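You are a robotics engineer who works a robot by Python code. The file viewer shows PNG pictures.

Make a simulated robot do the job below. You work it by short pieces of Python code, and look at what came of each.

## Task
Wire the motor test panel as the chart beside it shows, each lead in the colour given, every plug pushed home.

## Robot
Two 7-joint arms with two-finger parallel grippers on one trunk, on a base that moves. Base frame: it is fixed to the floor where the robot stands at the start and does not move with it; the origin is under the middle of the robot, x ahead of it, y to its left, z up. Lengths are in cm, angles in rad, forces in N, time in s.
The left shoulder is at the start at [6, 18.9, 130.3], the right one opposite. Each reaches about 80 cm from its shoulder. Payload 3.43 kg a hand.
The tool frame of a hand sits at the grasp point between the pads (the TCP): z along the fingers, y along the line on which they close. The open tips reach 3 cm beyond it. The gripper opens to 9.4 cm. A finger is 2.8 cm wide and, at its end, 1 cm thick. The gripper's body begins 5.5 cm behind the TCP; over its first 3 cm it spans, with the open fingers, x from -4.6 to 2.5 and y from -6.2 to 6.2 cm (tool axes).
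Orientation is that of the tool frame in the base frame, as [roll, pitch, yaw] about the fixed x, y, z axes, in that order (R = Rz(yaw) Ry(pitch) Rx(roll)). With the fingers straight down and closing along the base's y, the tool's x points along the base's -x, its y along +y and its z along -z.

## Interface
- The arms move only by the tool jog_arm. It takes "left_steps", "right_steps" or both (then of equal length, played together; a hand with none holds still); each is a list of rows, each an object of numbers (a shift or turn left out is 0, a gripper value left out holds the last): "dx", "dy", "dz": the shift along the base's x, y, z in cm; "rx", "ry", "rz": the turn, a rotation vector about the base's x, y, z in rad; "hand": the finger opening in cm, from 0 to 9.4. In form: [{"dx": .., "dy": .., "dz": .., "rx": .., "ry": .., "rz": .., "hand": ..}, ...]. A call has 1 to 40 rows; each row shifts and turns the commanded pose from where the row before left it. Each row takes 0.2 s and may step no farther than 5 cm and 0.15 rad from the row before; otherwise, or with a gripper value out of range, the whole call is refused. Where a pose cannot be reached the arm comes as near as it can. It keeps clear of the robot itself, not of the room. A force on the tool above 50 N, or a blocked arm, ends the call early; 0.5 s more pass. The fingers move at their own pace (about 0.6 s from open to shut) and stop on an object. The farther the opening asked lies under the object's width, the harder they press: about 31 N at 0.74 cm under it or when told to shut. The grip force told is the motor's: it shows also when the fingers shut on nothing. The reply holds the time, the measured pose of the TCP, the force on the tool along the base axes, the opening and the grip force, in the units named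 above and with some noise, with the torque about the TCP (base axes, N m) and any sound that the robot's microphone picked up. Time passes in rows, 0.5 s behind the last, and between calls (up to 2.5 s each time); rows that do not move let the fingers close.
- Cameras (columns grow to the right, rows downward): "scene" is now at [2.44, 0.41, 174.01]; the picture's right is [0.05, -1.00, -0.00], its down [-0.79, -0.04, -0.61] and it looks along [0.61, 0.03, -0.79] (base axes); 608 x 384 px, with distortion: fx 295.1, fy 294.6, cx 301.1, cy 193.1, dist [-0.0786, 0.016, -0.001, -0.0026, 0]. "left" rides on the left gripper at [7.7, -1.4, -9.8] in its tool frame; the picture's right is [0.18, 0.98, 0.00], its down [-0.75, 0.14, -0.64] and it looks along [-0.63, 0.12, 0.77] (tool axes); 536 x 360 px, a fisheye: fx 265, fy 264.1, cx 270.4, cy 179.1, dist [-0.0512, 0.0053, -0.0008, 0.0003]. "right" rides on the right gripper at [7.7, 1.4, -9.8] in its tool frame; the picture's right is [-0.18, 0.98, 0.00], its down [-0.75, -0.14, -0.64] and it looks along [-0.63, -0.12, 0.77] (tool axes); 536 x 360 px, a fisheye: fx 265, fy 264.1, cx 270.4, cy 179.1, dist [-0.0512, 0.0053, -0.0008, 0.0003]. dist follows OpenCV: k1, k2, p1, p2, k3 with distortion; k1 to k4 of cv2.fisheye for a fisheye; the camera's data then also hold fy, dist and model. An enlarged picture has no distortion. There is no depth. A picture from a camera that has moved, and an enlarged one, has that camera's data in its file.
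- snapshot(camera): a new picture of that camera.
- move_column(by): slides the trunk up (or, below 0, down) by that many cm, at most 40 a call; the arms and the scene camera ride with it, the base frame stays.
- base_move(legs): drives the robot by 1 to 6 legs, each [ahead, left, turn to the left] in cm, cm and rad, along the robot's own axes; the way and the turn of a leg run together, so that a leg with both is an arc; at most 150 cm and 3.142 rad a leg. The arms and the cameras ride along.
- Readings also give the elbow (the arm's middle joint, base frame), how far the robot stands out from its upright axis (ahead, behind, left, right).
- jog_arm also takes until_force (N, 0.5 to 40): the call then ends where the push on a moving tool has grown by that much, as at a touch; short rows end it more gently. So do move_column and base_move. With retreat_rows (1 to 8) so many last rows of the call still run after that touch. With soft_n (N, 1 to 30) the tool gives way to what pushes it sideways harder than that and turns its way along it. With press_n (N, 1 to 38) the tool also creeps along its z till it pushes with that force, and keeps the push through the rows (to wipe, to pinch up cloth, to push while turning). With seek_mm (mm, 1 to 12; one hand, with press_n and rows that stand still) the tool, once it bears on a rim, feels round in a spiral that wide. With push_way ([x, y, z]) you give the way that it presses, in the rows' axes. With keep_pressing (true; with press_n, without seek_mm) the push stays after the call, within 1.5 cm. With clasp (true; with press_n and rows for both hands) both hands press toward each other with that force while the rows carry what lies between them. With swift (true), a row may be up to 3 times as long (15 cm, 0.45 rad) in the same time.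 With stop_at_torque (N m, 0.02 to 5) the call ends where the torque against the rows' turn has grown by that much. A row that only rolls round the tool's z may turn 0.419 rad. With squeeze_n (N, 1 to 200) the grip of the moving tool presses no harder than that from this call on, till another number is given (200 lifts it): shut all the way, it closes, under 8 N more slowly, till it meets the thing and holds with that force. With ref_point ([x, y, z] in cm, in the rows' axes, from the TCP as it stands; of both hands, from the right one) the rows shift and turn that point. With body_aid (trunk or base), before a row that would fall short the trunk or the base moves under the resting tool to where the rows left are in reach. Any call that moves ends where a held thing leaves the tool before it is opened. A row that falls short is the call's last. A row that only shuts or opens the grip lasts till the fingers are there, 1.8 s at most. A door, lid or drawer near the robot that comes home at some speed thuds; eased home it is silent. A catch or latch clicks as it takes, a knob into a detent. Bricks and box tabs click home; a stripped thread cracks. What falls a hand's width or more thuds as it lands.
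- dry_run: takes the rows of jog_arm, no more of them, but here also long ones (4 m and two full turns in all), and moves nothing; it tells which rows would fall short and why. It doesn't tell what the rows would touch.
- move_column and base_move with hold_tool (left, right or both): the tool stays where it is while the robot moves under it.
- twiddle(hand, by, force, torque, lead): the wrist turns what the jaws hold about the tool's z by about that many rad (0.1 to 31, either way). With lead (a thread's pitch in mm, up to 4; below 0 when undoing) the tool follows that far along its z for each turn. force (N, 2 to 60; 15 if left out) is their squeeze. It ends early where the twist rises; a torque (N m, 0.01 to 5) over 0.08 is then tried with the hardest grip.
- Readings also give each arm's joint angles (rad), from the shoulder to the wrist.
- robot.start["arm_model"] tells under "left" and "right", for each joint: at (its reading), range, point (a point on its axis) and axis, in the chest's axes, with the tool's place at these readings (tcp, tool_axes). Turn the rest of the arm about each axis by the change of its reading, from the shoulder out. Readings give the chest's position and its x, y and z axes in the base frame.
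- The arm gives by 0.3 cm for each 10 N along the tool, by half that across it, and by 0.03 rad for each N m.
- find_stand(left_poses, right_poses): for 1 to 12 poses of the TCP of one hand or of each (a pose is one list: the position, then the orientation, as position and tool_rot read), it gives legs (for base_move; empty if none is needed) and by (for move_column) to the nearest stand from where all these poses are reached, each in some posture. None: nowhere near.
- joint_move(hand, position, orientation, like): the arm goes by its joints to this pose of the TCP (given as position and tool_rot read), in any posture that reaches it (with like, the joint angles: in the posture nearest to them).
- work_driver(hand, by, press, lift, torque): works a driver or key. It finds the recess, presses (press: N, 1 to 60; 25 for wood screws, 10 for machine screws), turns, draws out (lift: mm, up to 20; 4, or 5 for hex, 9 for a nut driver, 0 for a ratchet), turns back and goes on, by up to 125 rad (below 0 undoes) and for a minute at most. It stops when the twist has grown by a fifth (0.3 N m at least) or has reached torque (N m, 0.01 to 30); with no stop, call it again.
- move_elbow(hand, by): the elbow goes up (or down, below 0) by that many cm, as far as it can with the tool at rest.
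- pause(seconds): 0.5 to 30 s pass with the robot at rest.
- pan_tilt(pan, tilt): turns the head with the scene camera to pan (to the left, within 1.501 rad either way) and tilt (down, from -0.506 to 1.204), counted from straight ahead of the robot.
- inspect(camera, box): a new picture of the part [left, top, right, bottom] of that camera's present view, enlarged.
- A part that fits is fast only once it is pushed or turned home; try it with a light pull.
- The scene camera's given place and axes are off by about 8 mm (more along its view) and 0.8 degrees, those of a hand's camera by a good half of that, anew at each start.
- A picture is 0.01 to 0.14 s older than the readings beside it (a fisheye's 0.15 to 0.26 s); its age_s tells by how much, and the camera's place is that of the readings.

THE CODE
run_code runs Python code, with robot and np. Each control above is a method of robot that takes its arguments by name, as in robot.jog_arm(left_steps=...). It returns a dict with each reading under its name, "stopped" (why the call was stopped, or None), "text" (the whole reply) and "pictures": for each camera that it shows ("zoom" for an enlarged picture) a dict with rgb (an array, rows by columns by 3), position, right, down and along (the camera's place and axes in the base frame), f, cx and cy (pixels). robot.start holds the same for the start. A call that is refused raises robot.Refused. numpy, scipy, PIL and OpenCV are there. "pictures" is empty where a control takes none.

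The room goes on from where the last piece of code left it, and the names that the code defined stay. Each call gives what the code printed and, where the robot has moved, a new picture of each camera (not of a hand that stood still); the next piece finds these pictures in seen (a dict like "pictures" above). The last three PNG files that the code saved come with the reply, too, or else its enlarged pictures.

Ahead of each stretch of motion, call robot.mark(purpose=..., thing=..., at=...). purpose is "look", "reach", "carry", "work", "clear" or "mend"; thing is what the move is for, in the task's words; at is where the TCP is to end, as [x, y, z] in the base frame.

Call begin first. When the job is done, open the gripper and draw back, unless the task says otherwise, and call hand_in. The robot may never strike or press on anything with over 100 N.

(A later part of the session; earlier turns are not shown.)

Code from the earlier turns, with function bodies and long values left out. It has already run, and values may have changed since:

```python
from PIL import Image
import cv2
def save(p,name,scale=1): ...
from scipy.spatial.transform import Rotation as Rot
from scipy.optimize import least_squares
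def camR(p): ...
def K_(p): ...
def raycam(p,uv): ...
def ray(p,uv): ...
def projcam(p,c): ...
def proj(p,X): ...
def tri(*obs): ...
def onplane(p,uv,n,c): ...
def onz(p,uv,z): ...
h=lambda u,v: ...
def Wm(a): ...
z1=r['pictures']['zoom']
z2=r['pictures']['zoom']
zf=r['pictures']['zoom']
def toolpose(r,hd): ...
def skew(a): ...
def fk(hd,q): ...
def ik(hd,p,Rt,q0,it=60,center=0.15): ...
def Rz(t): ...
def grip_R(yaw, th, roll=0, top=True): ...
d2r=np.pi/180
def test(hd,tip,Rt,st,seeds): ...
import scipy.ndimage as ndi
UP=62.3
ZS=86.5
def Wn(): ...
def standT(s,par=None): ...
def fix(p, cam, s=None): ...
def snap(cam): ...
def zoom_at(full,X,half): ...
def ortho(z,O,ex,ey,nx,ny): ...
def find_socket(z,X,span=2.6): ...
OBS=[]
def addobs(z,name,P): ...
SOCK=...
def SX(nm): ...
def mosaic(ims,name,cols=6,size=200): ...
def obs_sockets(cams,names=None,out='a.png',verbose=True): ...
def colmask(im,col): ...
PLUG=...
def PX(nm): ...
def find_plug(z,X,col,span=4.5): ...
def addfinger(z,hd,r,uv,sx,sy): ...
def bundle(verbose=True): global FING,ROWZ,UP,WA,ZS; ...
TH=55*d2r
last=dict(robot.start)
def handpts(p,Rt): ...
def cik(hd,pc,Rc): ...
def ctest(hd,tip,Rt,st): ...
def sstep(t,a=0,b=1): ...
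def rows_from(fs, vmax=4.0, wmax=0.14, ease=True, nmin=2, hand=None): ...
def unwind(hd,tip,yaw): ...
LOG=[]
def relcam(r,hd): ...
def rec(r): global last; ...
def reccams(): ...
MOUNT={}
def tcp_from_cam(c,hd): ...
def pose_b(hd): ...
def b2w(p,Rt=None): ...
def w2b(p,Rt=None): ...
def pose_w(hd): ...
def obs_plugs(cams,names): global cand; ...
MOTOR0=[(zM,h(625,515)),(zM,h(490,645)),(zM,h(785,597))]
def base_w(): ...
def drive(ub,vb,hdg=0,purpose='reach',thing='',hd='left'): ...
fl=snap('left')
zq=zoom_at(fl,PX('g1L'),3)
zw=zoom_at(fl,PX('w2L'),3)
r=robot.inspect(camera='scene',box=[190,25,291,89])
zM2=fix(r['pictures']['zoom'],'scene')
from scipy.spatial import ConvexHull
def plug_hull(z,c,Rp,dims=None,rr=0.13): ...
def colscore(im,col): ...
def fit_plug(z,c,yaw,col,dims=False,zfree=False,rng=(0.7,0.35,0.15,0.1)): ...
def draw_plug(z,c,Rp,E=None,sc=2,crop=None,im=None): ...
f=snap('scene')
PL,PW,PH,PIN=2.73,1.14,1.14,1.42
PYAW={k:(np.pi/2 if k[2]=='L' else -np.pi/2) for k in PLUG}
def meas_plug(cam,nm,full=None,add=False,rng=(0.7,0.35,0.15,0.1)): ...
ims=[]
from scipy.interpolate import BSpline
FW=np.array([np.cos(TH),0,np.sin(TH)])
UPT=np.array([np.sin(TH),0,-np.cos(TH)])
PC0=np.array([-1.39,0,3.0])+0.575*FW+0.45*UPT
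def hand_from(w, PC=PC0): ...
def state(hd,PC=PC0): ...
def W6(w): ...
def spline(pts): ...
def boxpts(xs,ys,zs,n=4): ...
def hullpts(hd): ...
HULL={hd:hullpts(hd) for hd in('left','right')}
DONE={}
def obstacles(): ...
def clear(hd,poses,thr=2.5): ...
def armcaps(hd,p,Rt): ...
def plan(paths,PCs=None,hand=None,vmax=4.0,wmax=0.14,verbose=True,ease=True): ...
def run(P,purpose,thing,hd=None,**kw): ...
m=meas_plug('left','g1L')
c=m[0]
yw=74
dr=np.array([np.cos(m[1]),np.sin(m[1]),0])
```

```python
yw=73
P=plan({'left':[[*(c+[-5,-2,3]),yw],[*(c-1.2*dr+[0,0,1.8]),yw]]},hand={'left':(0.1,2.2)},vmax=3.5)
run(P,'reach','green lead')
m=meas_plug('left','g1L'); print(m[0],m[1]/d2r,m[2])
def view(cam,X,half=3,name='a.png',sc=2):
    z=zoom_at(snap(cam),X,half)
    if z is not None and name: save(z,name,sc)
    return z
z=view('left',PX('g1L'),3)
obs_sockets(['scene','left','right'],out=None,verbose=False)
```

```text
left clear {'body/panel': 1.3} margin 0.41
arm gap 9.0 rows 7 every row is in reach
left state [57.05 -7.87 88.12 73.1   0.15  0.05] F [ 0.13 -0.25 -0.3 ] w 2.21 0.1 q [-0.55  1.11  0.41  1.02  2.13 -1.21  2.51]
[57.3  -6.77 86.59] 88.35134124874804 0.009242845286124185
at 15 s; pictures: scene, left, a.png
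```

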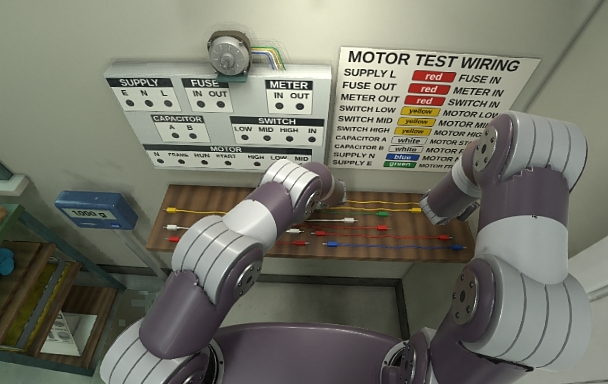

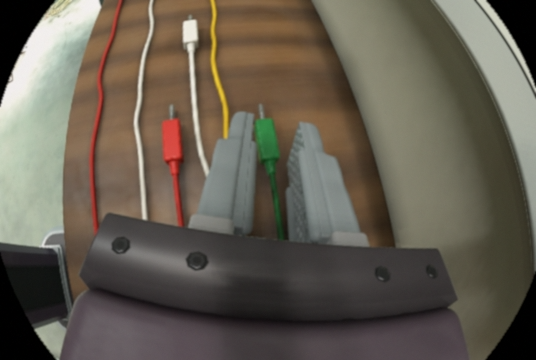

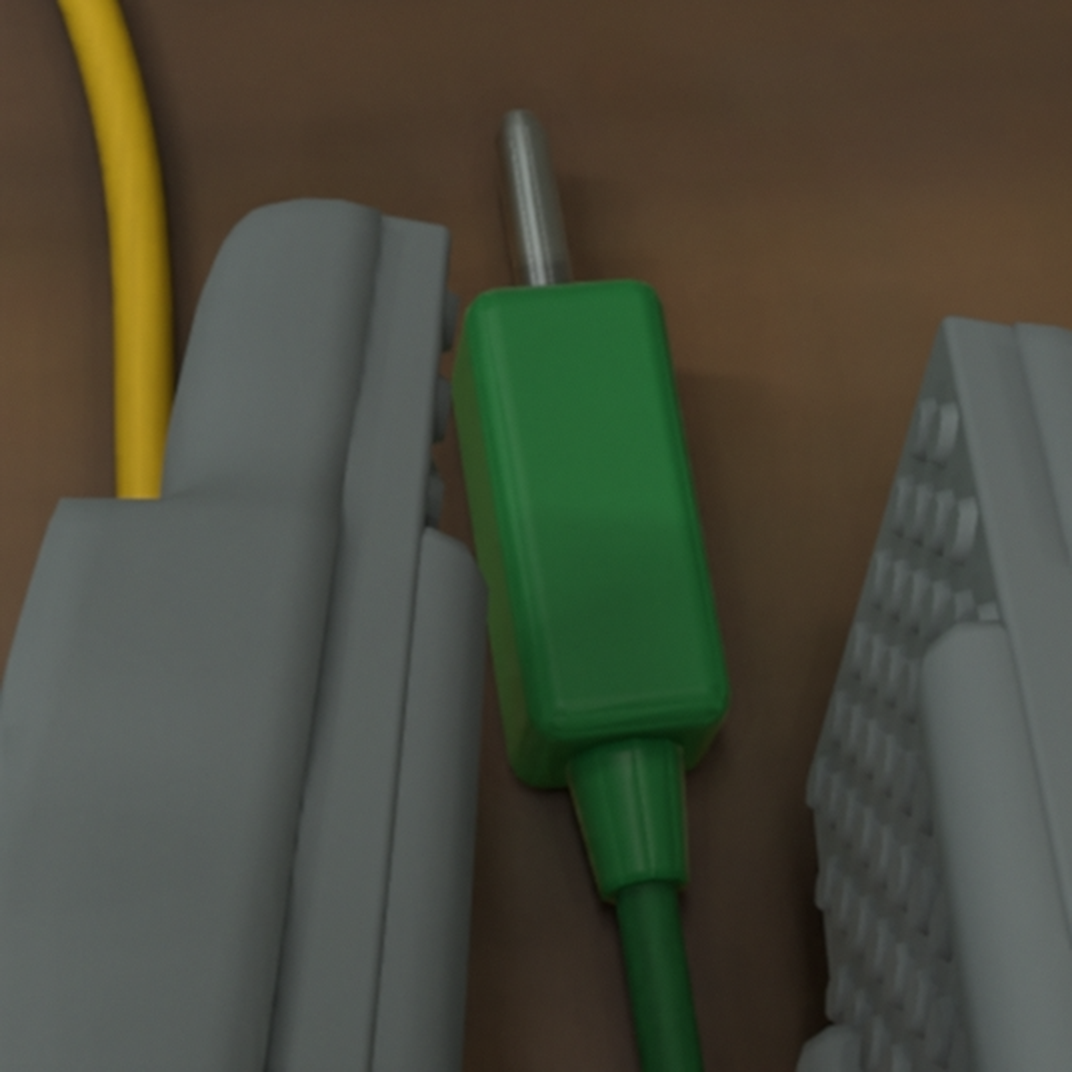

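```python
for i in range(2):
    z=view('left',PX('g1L'),3,None); cz,yaw,dm,e,E=fit_plug(z,m[0],m[1],'g',zfree=True,rng=(0.15,0.1,0.08)); print(cz,yaw/d2r,e)
print(b2w(np.array(last['left_position'])),pose_w('left')[0],b2w(P['end']['left']))
Image.fromarray(draw_plug(z,cz,Rz(yaw),E,crop=3)).save('b.png')
s0=state('left'); tgt=cz+[0.03,0,0]
P=plan({'left':[[*(tgt+[0,-0.1,0.45]),73],[*(tgt+[0,0,0.25]),73],[*(tgt+[0,0,-0.35]),73]]},vmax=0.25,ease=False)
r=run(P,'reach','green lead',until_force=2.5)
z=view('left',PX('g1L'),3); print(fit_plug(z,cz,yaw,'g',zfree=True,rng=(0.4,0.15,0.1,0.08))[:4])
```

```text
[57.27 -6.83 86.72] 88.26261528818671 0.004931323180326692
[57.27 -6.83 86.72] 88.24741743908864 0.005058767244119809
[56.42 -9.94 90.62] [ 56.41 -10.01  90.53] [ 56.35 -10.12  90.79]
left clear {'body/panel': 1.3, 'fing/shelf': -0.1} margin 0.59
arm gap 14.0 rows 9 every row is in reach
left state [57.27 -6.97 86.65 73.    0.07  0.05] F [-0.19 -0.25  1.3 ] w 2.21 0.1 q [-0.53  1.15  0.42  0.99  2.1  -1.19  2.52]
(array([57.46, -6.19, 85.25]), np.float64(1.548132883474986), array([2.73, 1.14, 1.14]), np.float64(0.008903751951580998))
at 17 s; pictures: scene, left, b.png, a.png
```

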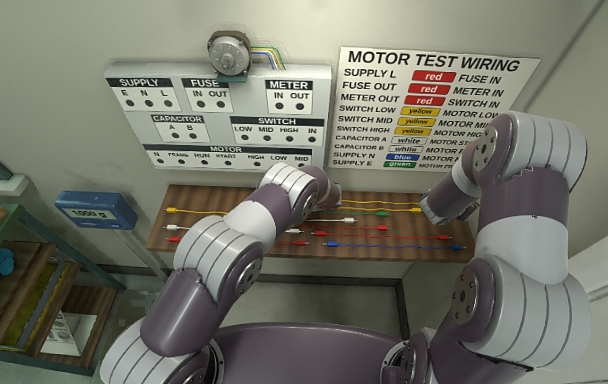

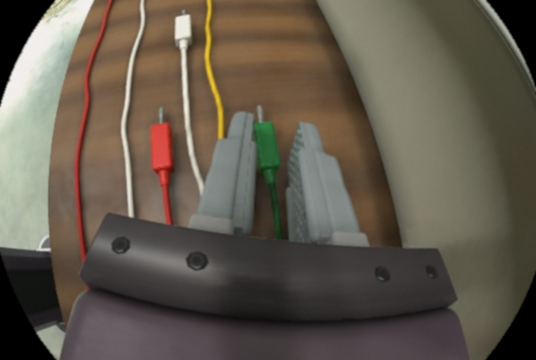

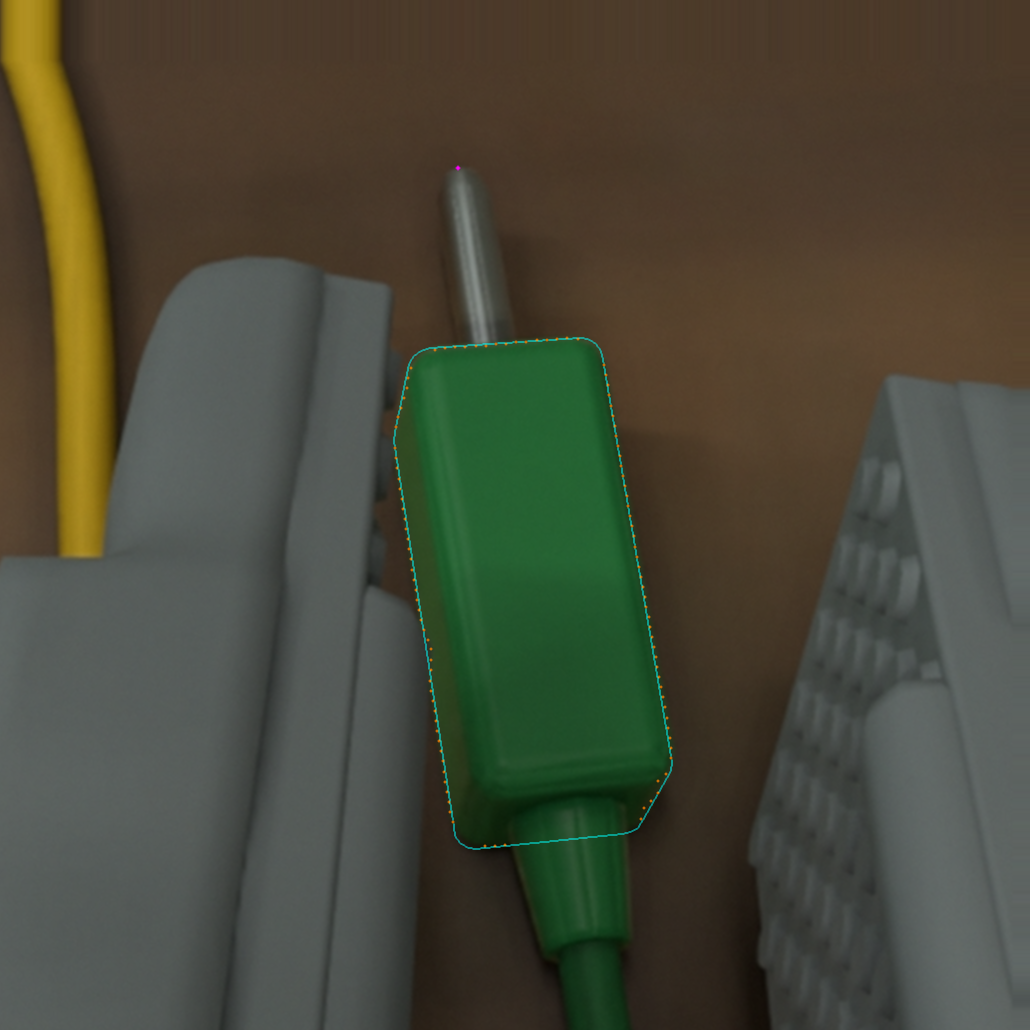

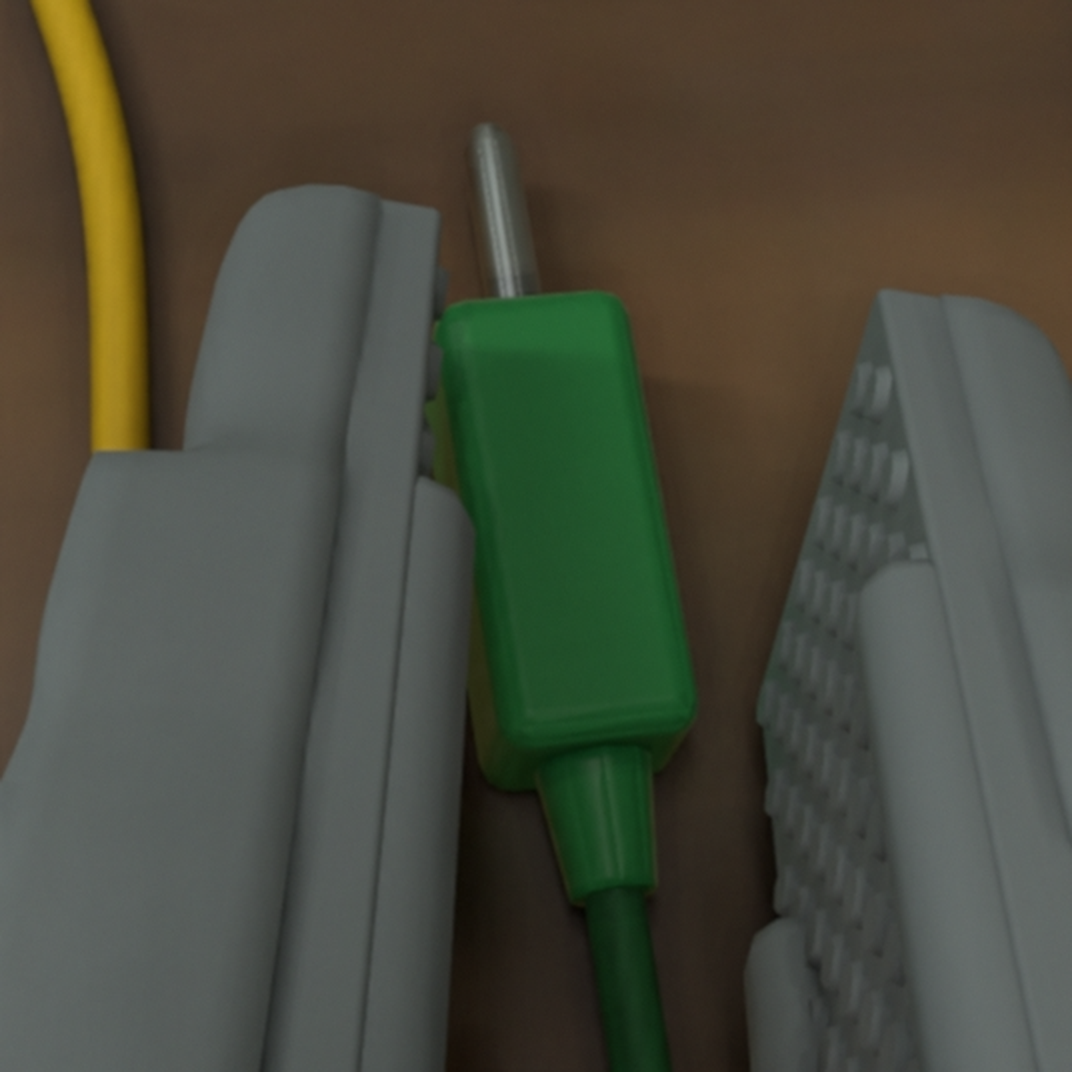

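```python
full=snap('left')
for nm in ['r3L','w2L']:
    z_=zoom_at(full,PX(nm),3); o=fit_plug(z_,PX(nm),PYAW[nm],nm[0]); print(nm,o[0],o[3]); o=fit_plug(z_,o[0],o[1],nm[0],zfree=True,rng=(0.1,0.08,0.08)); print(nm,o[0],o[3])
o=fit_plug(z,cz,yaw,'g',rng=(0.3,0.15,0.1)); print(o[:4]); o=fit_plug(z,o[0],o[1],'g',zfree=True,rng=(0.06,0.06)); print(o[:4])
Image.fromarray(draw_plug(z,o[0],Rz(o[1]),o[4],crop=3)).save('b.png')
for l in LOG[-3:]:
    pp,RR,_,_=fk('left',l['left_joint angles']); print(b2w(np.array(l['left_position'])),pp,l['chest position'],l['left_ft_force'],l['left_moment'])
print(last['text'])
```

```text
r3L [51.23 -6.02 86.59] 0.004798371097214973
r3L [51.25 -6.06 86.68] 0.006109892804802666
w2L [52.66  3.6  86.59] 0.008751078536652517
w2L [52.72  3.14 86.94] 0.0033992446456845692
(array([57.07, -6.89, 86.72]), np.float64(1.5416793699355742), array([2.73, 1.14, 1.14]), np.float64(0.005772873357887261))
(array([57.12, -6.8 , 86.53]), np.float64(1.5449040107477683), array([2.73, 1.14, 1.14]), np.float64(0.0016112071480609844))
[ 42.19 -10.09  99.72] [ 37.8    9.67 -18.57] [9.96, -17.58, 118.48] [0.1, -0.2, -0.7] [0.02, 0.0, -0.03]
[56.42 -9.94 90.62] [ 52.04   9.9  -27.54] [10.09, -17.59, 118.61] [0.2, -0.2, -0.3] [0.0, -0.04, -0.02]
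[56.67 -9.04 89.09] [ 52.36  10.83 -29.28] [10.09, -17.59, 118.61] [-0.1, -0.3, 1.3] [0.0, 0.03, -0.04]
time: 16.7
left_position: [56.65, 9.18, 89.09]
left_tool_rot: [-3.138, -0.961, 1.59]
left_ft_force: [-0.1, -0.3, 1.3]
left_moment: [0.0, 0.03, -0.04]
left_width: 2.21
left_grip_force: 0.1
left_joint angles: [-0.525, 1.152, 0.417, 0.99, 2.105, -1.185, 2.524]
left_elbow: [39.11, -3.85, 121.84]
right_position: [67.01, -39.91, 102.76]
right_tool_rot: [-3.135, -0.96, -0.555]
right_ft_force: [-0.1, 0.5, -0.4]
right_moment: [-0.01, -0.02, -0.03]
right_width: 3.0
right_grip_force: 0.0
right_joint angles: [0.237, 0.293, 0.702, 1.848, 0.805, -0.737, 2.885]
right_elbow: [41.08, -31.97, 139.6]
left joints allow a turn about the tool's z of: [5.585, -0.524]
trunk travel left (down, up): [-75.5, 23.5]
robot x, y, heading: [9.46, -17.42, 0.32]
stands out: [56.5, 26.3, 27.7, 43.2]
chest position: [10.09, -17.59, 118.61]
chest axes: [[0.9497, 0.3131, -0.002], [-0.3131, 0.9497, 0.001], [0.0022, -0.0003, 1.0]]
head pan, tilt: [0.052, 0.915]
at 17 s; pictures: b.png
```

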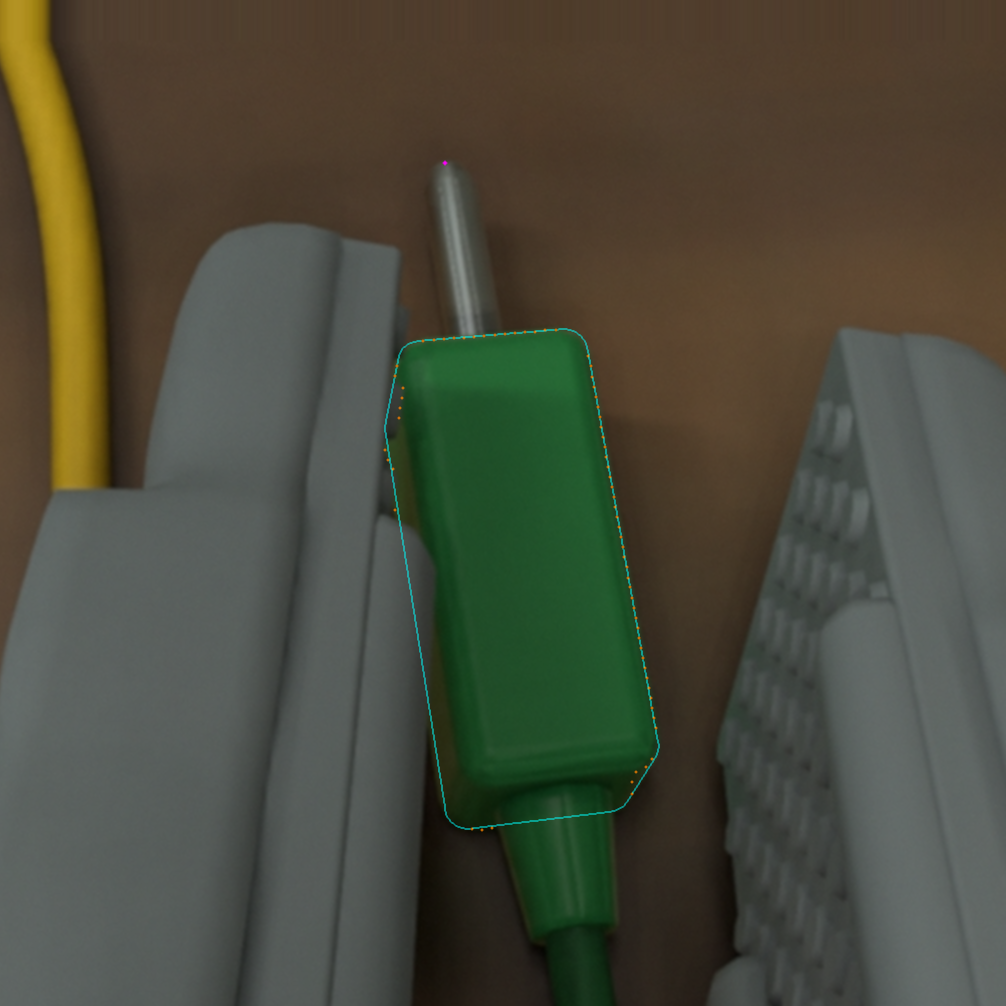

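```python
zold=z
z=view('left',PX('g1L'),3,'a.png'); print(z['raw']['position'],zold['raw']['position'],z['age_s'],zold['age_s'])
o=fit_plug(z,o[0],o[1],'g',rng=(0.3,0.15,0.1)); print(o[:4]); o=fit_plug(z,o[0],o[1],'g',zfree=True,rng=(0.06,0.06)); print(o[:4]); print(state('left'))
print(np.abs(z['rgb'].astype(float)-zold['rgb']).mean())
```

```text
[ 55.28   5.47 100.97] [ 55.28   5.47 100.97] 0.242 0.242
(array([57.12, -6.81, 86.53]), np.float64(1.543175221442899), array([2.73, 1.14, 1.14]), np.float64(0.0058113080999229))
(array([57.11, -6.81, 86.54]), np.float64(1.5443669494437064), array([2.73, 1.14, 1.14]), np.float64(0.002813290868676465))
[57.27 -6.97 86.65 73.    0.07  0.05]
1.0707040822009357
at 17 s; pictures: a.png
```

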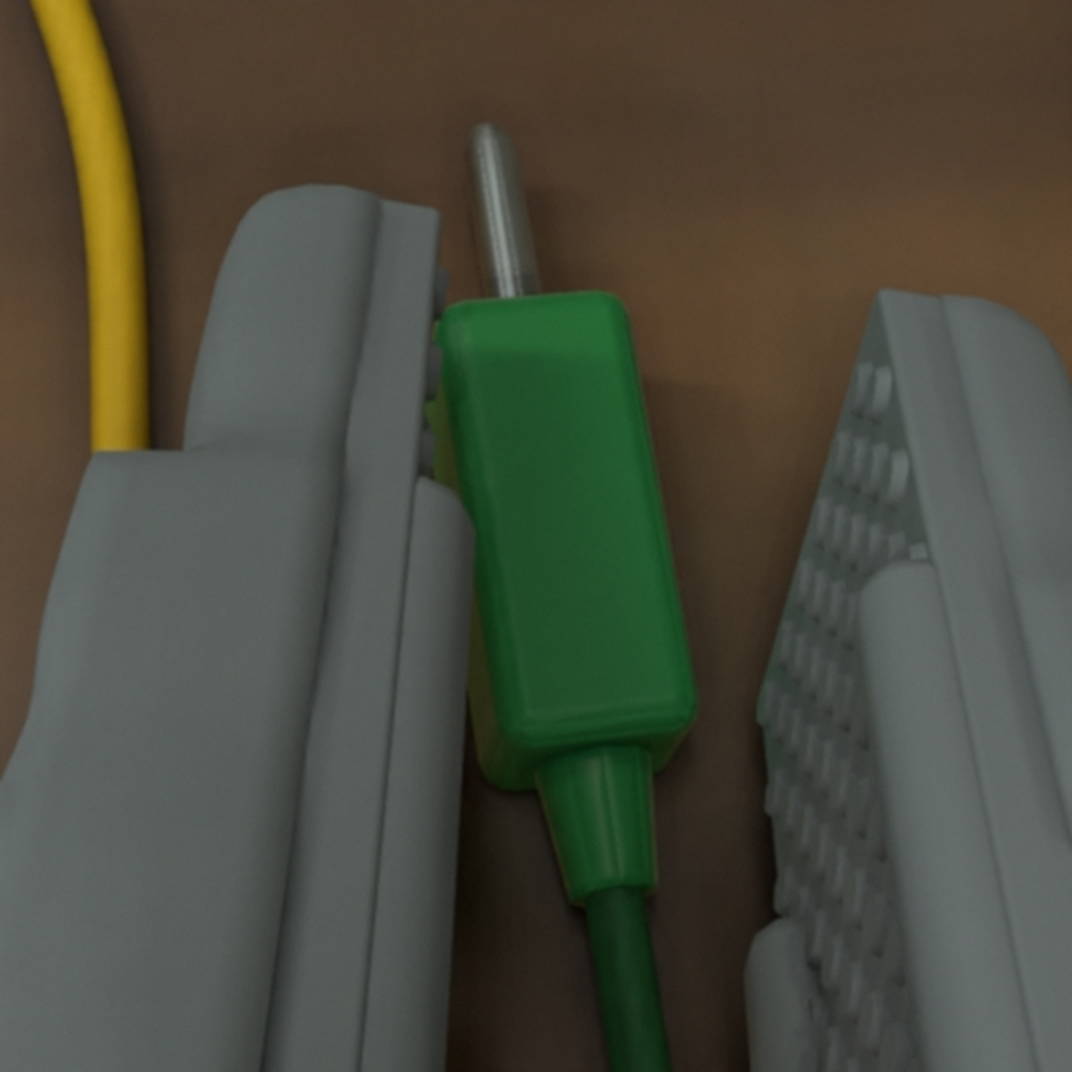

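```python
def wrow(d,**kw):
    b=Wn().T@np.array(d,float); return dict(dx=float(b[0]),dy=float(b[1]),dz=float(b[2]),**kw)
def jog(hd,rows,purpose,thing,**kw):
    p,_=pose_b(hd); p=p+np.sum([[r.get(k,0) for k in('dx','dy','dz')] for r in rows],axis=0)
    return run(dict(rows={hd+'_steps':rows},end={hd:p}),purpose,thing,**kw)
r=jog('left',[wrow([-0.1,0.1,-0.08]),dict(hand=0.0),dict(dx=0),dict(dx=0)],'reach','green lead')
z=view('left',PX('g1L'),3,'a.png')
```

```text
left state [57.21 -6.84 86.55 73.   -0.15 -0.1 ] F [1.07 0.38 0.  ] w 1.13 31.3 q [-0.52  1.14  0.42  1.    2.1  -1.18  2.53]
at 18 s; pictures: scene, left, a.png
```

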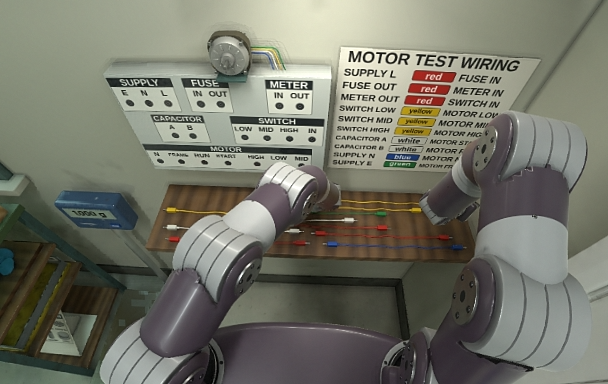

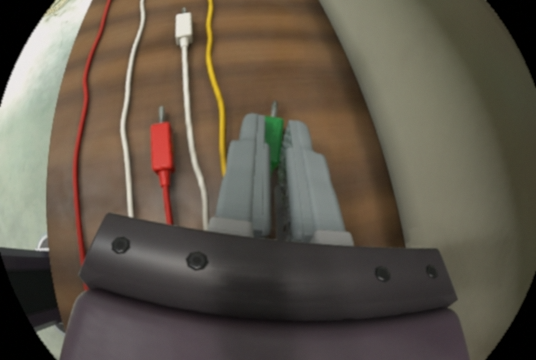

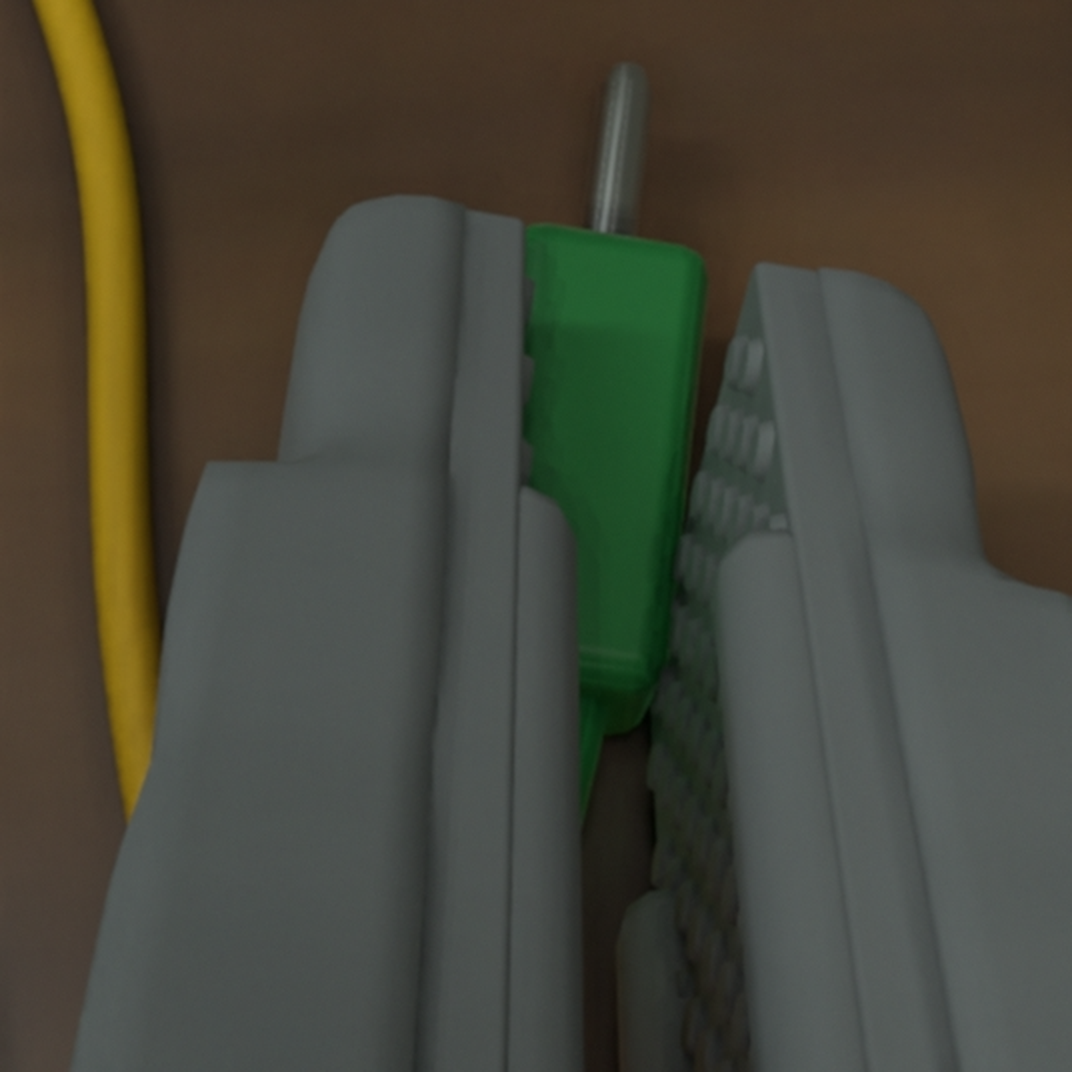

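```python
PR=0.165
def pin_pts(z,c,Rp):
    a_=Rp[:,0]; d=c+a_*(PL/2+PIN)-z['position']; d/=np.linalg.norm(d); s_=np.cross(a_,d); s_/=np.linalg.norm(s_); t_=np.cross(d,s_)
    if t_@a_<0: t_=-t_
    C=c+a_*(PL/2+PIN-0.11); P=[];N=[]
    for l in np.linspace(0.7,1.1,5):
        for sg in(-1,1): P.append(c+a_*(PL/2+l)+sg*PR*s_); N.append(sg*s_)
    for an in np.linspace(-.5,.5,7): n_=np.cos(an)*t_+np.sin(an)*s_; P.append(C+0.11*n_); N.append(n_)
    return np.array(P),np.array(N)
def body_edges(z,c,Rp,col,rg):
    S=colscore(np.asarray(z['rgb']),col); ppc=z['f']/((c-z['position'])@z['along'])
    uv,H=plug_hull(z,c,Rp); poly=uv[H.vertices]; pts=[];nr=[]
    for i in range(len(poly)):
        a_,b_=poly[i],poly[(i+1)%len(poly)]; Ln=np.linalg.norm(b_-a_)
        if Ln<0.3*ppc: continue
        t=(b_-a_)/Ln
        for s_ in np.arange(0.03*ppc,Ln,0.06*ppc): pts.append(a_+t*s_); nr.append([t[1],-t[0]])
    pts=np.array(pts);nr=np.array(nr); ss=np.arange(-rg*ppc-2,rg*ppc+2,0.25)
    G=pts[:,None]+nr[:,None]*ss[None,:,None]; V=ndi.map_coordinates(S,[G[...,1],G[...,0]],order=1,mode='nearest')
    dV=-ndi.gaussian_filter1d(V,3,axis=1,order=1); k=dV.argmax(1); st=dV.max(1); ok=(st>0.25*np.percentile(st,85))&(k>2)&(k<len(ss)-3)
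    return (pts+nr*ss[k][:,None])[ok],ppc
def pin_edges(z,c,Rp,rg):
    P,N=pin_pts(z,c,Rp); ss=np.linspace(-rg,rg,61); G=proj(z,(P[:,None]+N[:,None]*ss[None,:,None]).reshape(-1,3)).reshape(len(P),-1,2)
    im=cv2.GaussianBlur(np.asarray(z['rgb']).astype(np.float32),(0,0),1.0)
    V=np.stack([ndi.map_coordinates(im[...,i],[G[...,1],G[...,0]],order=1,mode='nearest') for i in range(3)],-1)
    V=np.log(V+8); V=np.concatenate([V.mean(2,keepdims=True),3*(V[...,:1]-V[...,2:])],2)
    g=np.linalg.norm(ndi.gaussian_filter1d(V,2,axis=1,order=1),axis=2); E=[]
    for i in range(len(P)):
        pk=[k for k in range(3,58) if g[i,k]>=g[i,k-1] and g[i,k]>=g[i,k+1] and g[i,k]>0.45*g[i].max()]
        E.append(G[i,pk[-1]] if pk and g[i].max()>0.004 else [np.nan,np.nan])
    return np.array(E)
GP={}
def inhand(hd,col,x0=None,sig=(0.3,0.03,0.06,1.5,3,1.5),out='a.png',rgs=(0.2,0.1,0.06)):
    # x: forward, lateral, up (cm) from the nominal grasp; roll, pitch(up), yaw (deg)
    p,Rt=pose_w(hd); B=Rt@grip_R(0,TH).T; c0=p+Rt@PC0
    x0=np.zeros(6) if x0 is None else np.array(x0,float); x=x0.copy()
    mk=lambda x:(c0+B@x[:3],B@Rot.from_euler('xyz',[x[3]*d2r,-x[4]*d2r,x[5]*d2r]).as_matrix())
    z=zoom_at(snap(hd),c0+B[:,0]*1.2,2.6)
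    for rg in rgs:
        E,ppc=body_edges(z,*mk(x),col,rg); EP=pin_edges(z,*mk(x),min(rg,0.12)); okp=~np.isnan(EP[:,0])
        def res(y):
            c,Rp=mk(y); uv,H=plug_hull(z,c,Rp); r1=(E@H.equations[:,:2].T+H.equations[:,2]).max(1)/ppc
            Pp,Np=pin_pts(z,c,Rp); u0=proj(z,Pp); un=proj(z,Pp+0.01*Np)-u0; un/=np.linalg.norm(un,axis=1)[:,None]
            r2=((EP-u0)*un).sum(1)[okp]/ppc
            rob=lambda r,s:np.sign(r)*np.sqrt(np.log1p((r/s)**2))
            s=max(0.015,rg/5); return np.r_[0.5*rob(r1,s),0.8*rob(r2,s),(y-x0)/np.array(sig)]
        x=least_squares(res,x).x
    c,Rp=mk(x); im=draw_plug(z,c,Rp,np.r_[E,EP[okp]],crop=2.6)
    if out: Image.fromarray(im).save(out)
    GP[hd]=dict(x=x,c=Rt.T@(c-p),R=Rt.T@Rp,tip=Rt.T@(c+Rp[:,0]*(PL/2+PIN)-p),col=col)
    print(hd,'in hand',x,'tip off',(B.T@(c+Rp[:,0]*(PL/2+PIN)-c0))-[PL/2+PIN,0,0]); return im
_=inhand('left','g')
m=meas_plug('scene','g1R'); cR=m[0]; print(cR,m[1]/d2r); drR=np.array([np.cos(m[1]),np.sin(m[1]),0])
print(state('right'))
P=plan({'left':[[56,-7.5,89,70],[53,-11,93,45],[51,-14,95,5]],
        'right':[[53,-56,97,-50],[53,-46,92,-66],[*(cR-1.0*drR+[0,0,1.8]),-78]]},hand={'right':(0.1,2.2)})
```

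```text
left in hand [ 0.32 -0.01  0.    0.73 -1.7  -0.64] tip off [ 0.32 -0.05 -0.08]
[ 56.16 -42.39  86.59] -92.17302282242791
[ 52.44 -60.64 100.3  -49.95   0.16   0.06]
left clear {'body/panel': 1.8} margin 0.16
right clear {} margin 0.32
arm gap -3.3 rows 11 every row is in reach
at 18 s; pictures: scene, a.png
```

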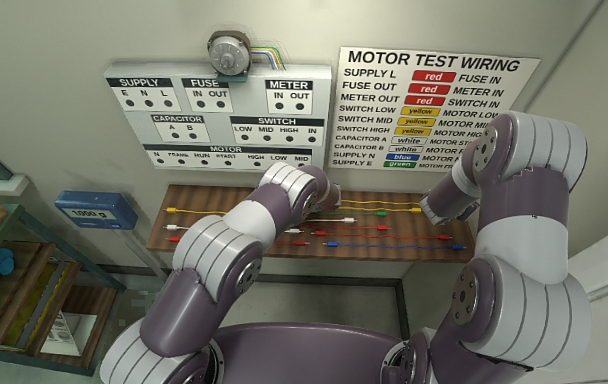

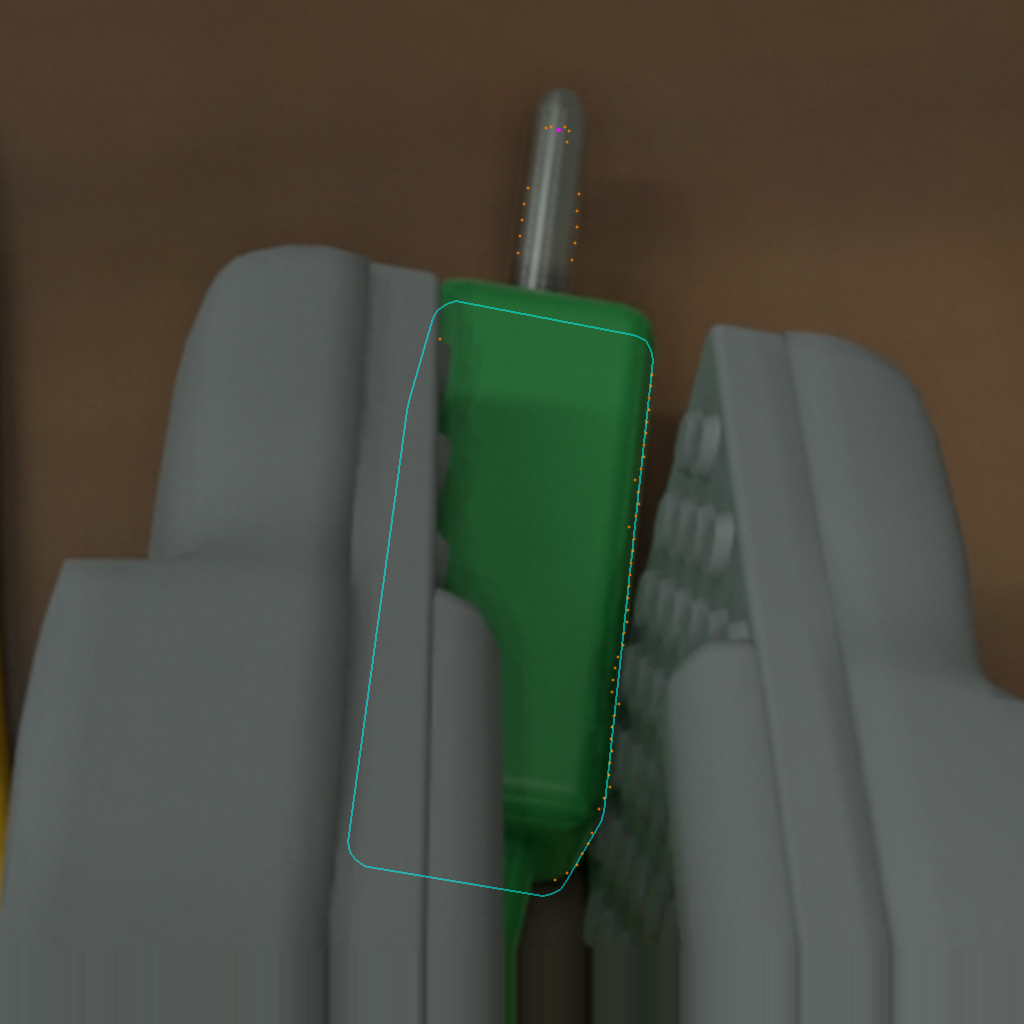

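```python
_=inhand('left','g',x0=[0.45,0,0,0,0,0],rgs=(0.3,0.15,0.08,0.06))
def hullpts(hd):
    an=np.linspace(0,6.28,14)
    return dict(body=np.r_[boxpts((-4.6,2.5),(-5.1,5.1),(-12,-5.5),5)],
      wrist=np.r_[[[3.8*np.cos(a_),3.8*np.sin(a_),z] for a_ in an for z in(-13,-15.5)],[[4.8*np.cos(a_)*np.cos(b_),4.8*np.sin(a_)*np.cos(b_),-20.5+4.8*np.sin(b_)] for a_ in an for b_ in(-.8,0,.8)]],
      cam=MOUNT[hd][0]+boxpts((-1.6,1.6),(-1.6,1.6),(-3,0.3),3)@MOUNT[hd][1].T,
      fing=np.r_[boxpts((-1.4,1.4),(-2,2),(1,3),2),boxpts((-1.4,1.4),(-3,3),(-5.5,0.8),3)])
HULL={hd:hullpts(hd) for hd in('left','right')}
def armgap(pl,pr):
    Hs={hd:x[0]+np.concatenate(list(HULL[hd].values()))@x[1].T for hd,x in(('left',pl),('right',pr))}
    A={'left':armcaps('left',*pl),'right':armcaps('right',*pr)}
    D=lambda a_,b_:np.linalg.norm(a_[:,None]-b_[None],axis=2).min()
    return min(D(Hs['left'],Hs['right']),D(Hs['left'],A['right'][0])-4.6,D(Hs['right'],A['left'][0])-4.6,D(A['left'][0],A['right'][0])-9.2),A['left'][1],A['right'][1]
res=[]
for ry in(-90,-84,-78):
  pr=hand_from(W6([*cR,ry])); bR=cR-2.3*drR; print(ry,clear('right',[pr]))
  for u in(46,50,54,58,61):
    for zz in(89,93,97):
        for yw in(-10,0,10,20):
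            d=np.array([np.cos(yw*d2r),np.sin(yw*d2r),0]); b0=np.array([u,0,zz])-3.8*d   # 1.5 cm of straight cable behind the boot
            Lc=31.0-1.5; v=bR[1]+np.sqrt(Lc**2-(b0[0]-bR[0])**2-(b0[2]-bR[2])**2)-b0[1]
            pl=hand_from(W6([u,v,zz,yw])); g=armgap(pl,pr)
            if g[1]>0.08 and all(x>1.5 for x in clear('left',[pl]).values()): res.append((round(g[0],1),ry,u,round(v,1),zz,yw,round(g[1],2),round(g[2],2)))
res.sort(reverse=True)
for x in res[:25]: print(*x)
```

```text
left in hand [ 0.45 -0.02  0.01  0.08  1.66 -0.12] tip off [ 0.45 -0.03  0.09]
-90 {'wrist/panel': -0.1}
-84 {'wrist/panel': 1.5}
-78 {}
8.5 -90 46 -12.8 89 20 0.1 0.57
7.7 -84 46 -12.8 89 20 0.1 0.57
7.0 -90 50 -11.1 89 20 0.13 0.57
6.9 -90 46 -14.3 93 10 0.11 0.57
6.6 -78 46 -12.8 89 20 0.1 0.57
6.2 -90 46 -13.5 93 20 0.17 0.57
6.0 -84 46 -14.3 93 10 0.11 0.57
5.7 -84 50 -11.1 89 20 0.13 0.57
5.7 -90 54 -10.7 89 10 0.11 0.57
5.3 -90 50 -12.4 93 10 0.14 0.57
5.2 -84 46 -13.5 93 20 0.17 0.57
5.1 -90 54 -10.0 89 20 0.19 0.57
4.9 -90 46 -16.3 97 0 0.11 0.57
4.8 -78 46 -14.3 93 10 0.11 0.57
4.7 -84 54 -10.7 89 10 0.11 0.57
4.6 -78 50 -11.1 89 20 0.13 0.57
4.6 -90 54 -11.9 93 0 0.08 0.57
4.6 -90 50 -11.7 93 20 0.21 0.57
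4.3 -84 50 -12.4 93 10 0.14 0.57
4.1 -78 46 -13.5 93 20 0.17 0.57
4.1 -90 58 -10.1 89 10 0.17 0.57
4.1 -90 54 -11.3 93 10 0.18 0.57
4.1 -90 46 -15.6 97 10 0.2 0.57
4.0 -78 54 -10.7 89 10 0.11 0.57
4.0 -84 54 -10.0 89 20 0.19 0.57
at 18 s; pictures: a.png
```

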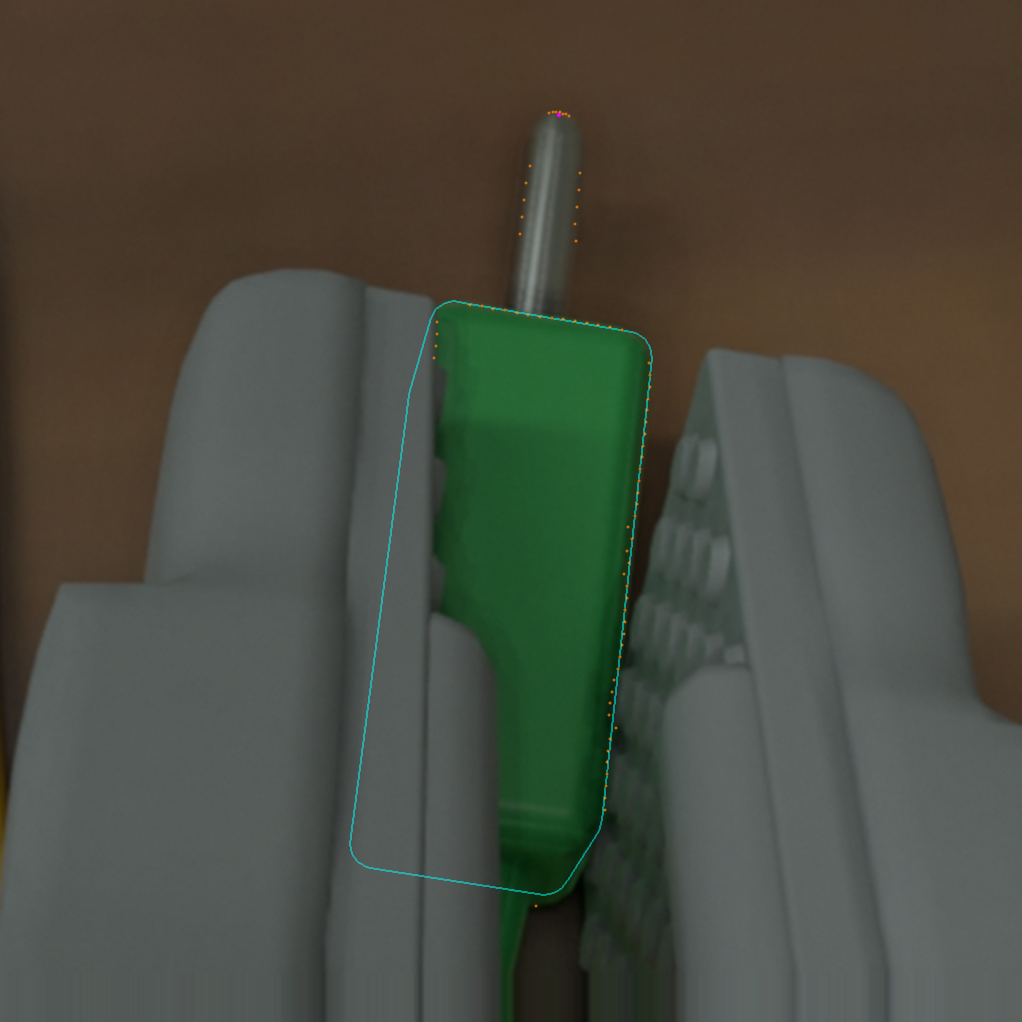

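```python
def still(P,n=2):
    for k in P['rows']: P['rows'][k]=P['rows'][k]+[dict(dx=0.0)]*n
    return P
P=plan({'left':[[57,-7,89.5,72],[53,-9,90.5,48],[51,-11,90.5,24]],
        'right':[[53,-58,97,-55],[54,-52,93,-70],[55.5,-45.5,91,-80]]},hand={'right':(0.1,2.2)},vmax=3.0,wmax=0.12)
```

```text
left clear {'body/panel': 1.8} margin 0.22
right clear {} margin 0.32
arm gap 2.1 rows 10 every row is in reach
at 18 s; pictures: scene
```

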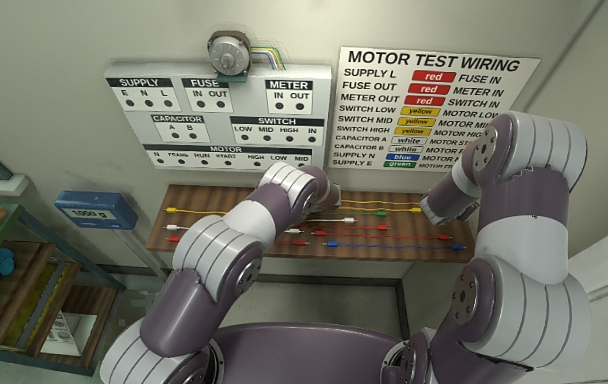

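```python
def plan(paths,PCs=None,hand=None,vmax=3.5,wmax=0.13,verbose=True,ease=True,dry=True):
    fs={};poses={}; T=np.linspace(0,1,25); PCs=PCs or {}
    for hd in('left','right'):
        PC=PCs.get(hd,PC0); s0=state(hd,PC)
        if hd in paths:
            sp=spline([s0]+[s0 if w is None else w for w in paths[hd]]); fs[hd]=(lambda sp,PC:lambda t:w2b(*hand_from(sp(t),PC)))(sp,PC)
            poses[hd]=[hand_from(sp(t),PC) for t in T]
        else: poses[hd]=[hand_from(s0,PC)]*len(T)
    rows=rows_from(fs,vmax=vmax,wmax=wmax,hand=hand,ease=ease); P=dict(rows=rows,end={hd:f(1)[0] for hd,f in fs.items()},ok=True)
    if verbose:
        G=np.array([armgap(a_,b_) for a_,b_ in zip(poses['left'],poses['right'])]); txt=robot.dry_run(**rows)['text'] if dry else 'every row'
        cl={hd:clear(hd,poses[hd]) for hd in paths}
        bad=[k for hd in cl for k,v in cl[hd].items() if v<(0.8 if not k.startswith('fing') else -0.3)]
        span=max(np.linalg.norm(a_[0]+a_[1]@(PC0-2.3*FW)-b_[0]-b_[1]@(PC0-2.3*FW)) for a_,b_ in zip(poses['left'],poses['right']))
        print('clear',cl,'gap %.1f (t %.2f) margins %.2f %.2f span %.1f'%(G[:,0].min(),T[G[:,0].argmin()],G[:,1].min(),G[:,2].min(),span),'rows',len(next(iter(rows.values()))),txt)
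        P['ok']=txt.startswith('every row') and G[:,0].min()>1.5 and not bad
    return P
P=plan({'left':[[57,-7,89.5,72],[53,-9,90.5,48],[51,-11,90.5,24]],
        'right':[[53,-58,97,-55],[54,-52,93,-70],[55.5,-45.5,91,-80]]},hand={'right':(0.1,2.2)},vmax=3.0,wmax=0.12)
if P['ok']:
    run(still(P),'reach','green lead',hd='right')
    _=inhand('left','g',x0=GP['left']['x'],out='b.png')
    z=view('right',PX('g1R'),5)
```

```text
clear {'left': {'body/panel': 1.8}, 'right': {}} gap 3.7 (t 0.62) margins 0.22 0.32 span 52.0 rows 10 every row is in reach
left state [ 50.89 -11.03  90.52  24.05  -0.08  -0.19] F [0.63 0.   0.4 ] w 1.13 30.7 q [-0.65  0.43  1.01  1.58  1.15 -0.9   3.01]
right state [ 55.63 -45.18  91.1  -79.92   0.18  -0.26] F [-0.51  0.38  0.5 ] w 2.24 0.1 q [-0.28  0.92  0.4   1.37  1.95 -1.07  2.62]
left in hand [ 0.46 -0.02 -0.   -0.07  1.99 -0.24] tip off [ 0.46 -0.03  0.09]
at 21 s; pictures: scene, right, left, b.png, a.png
```

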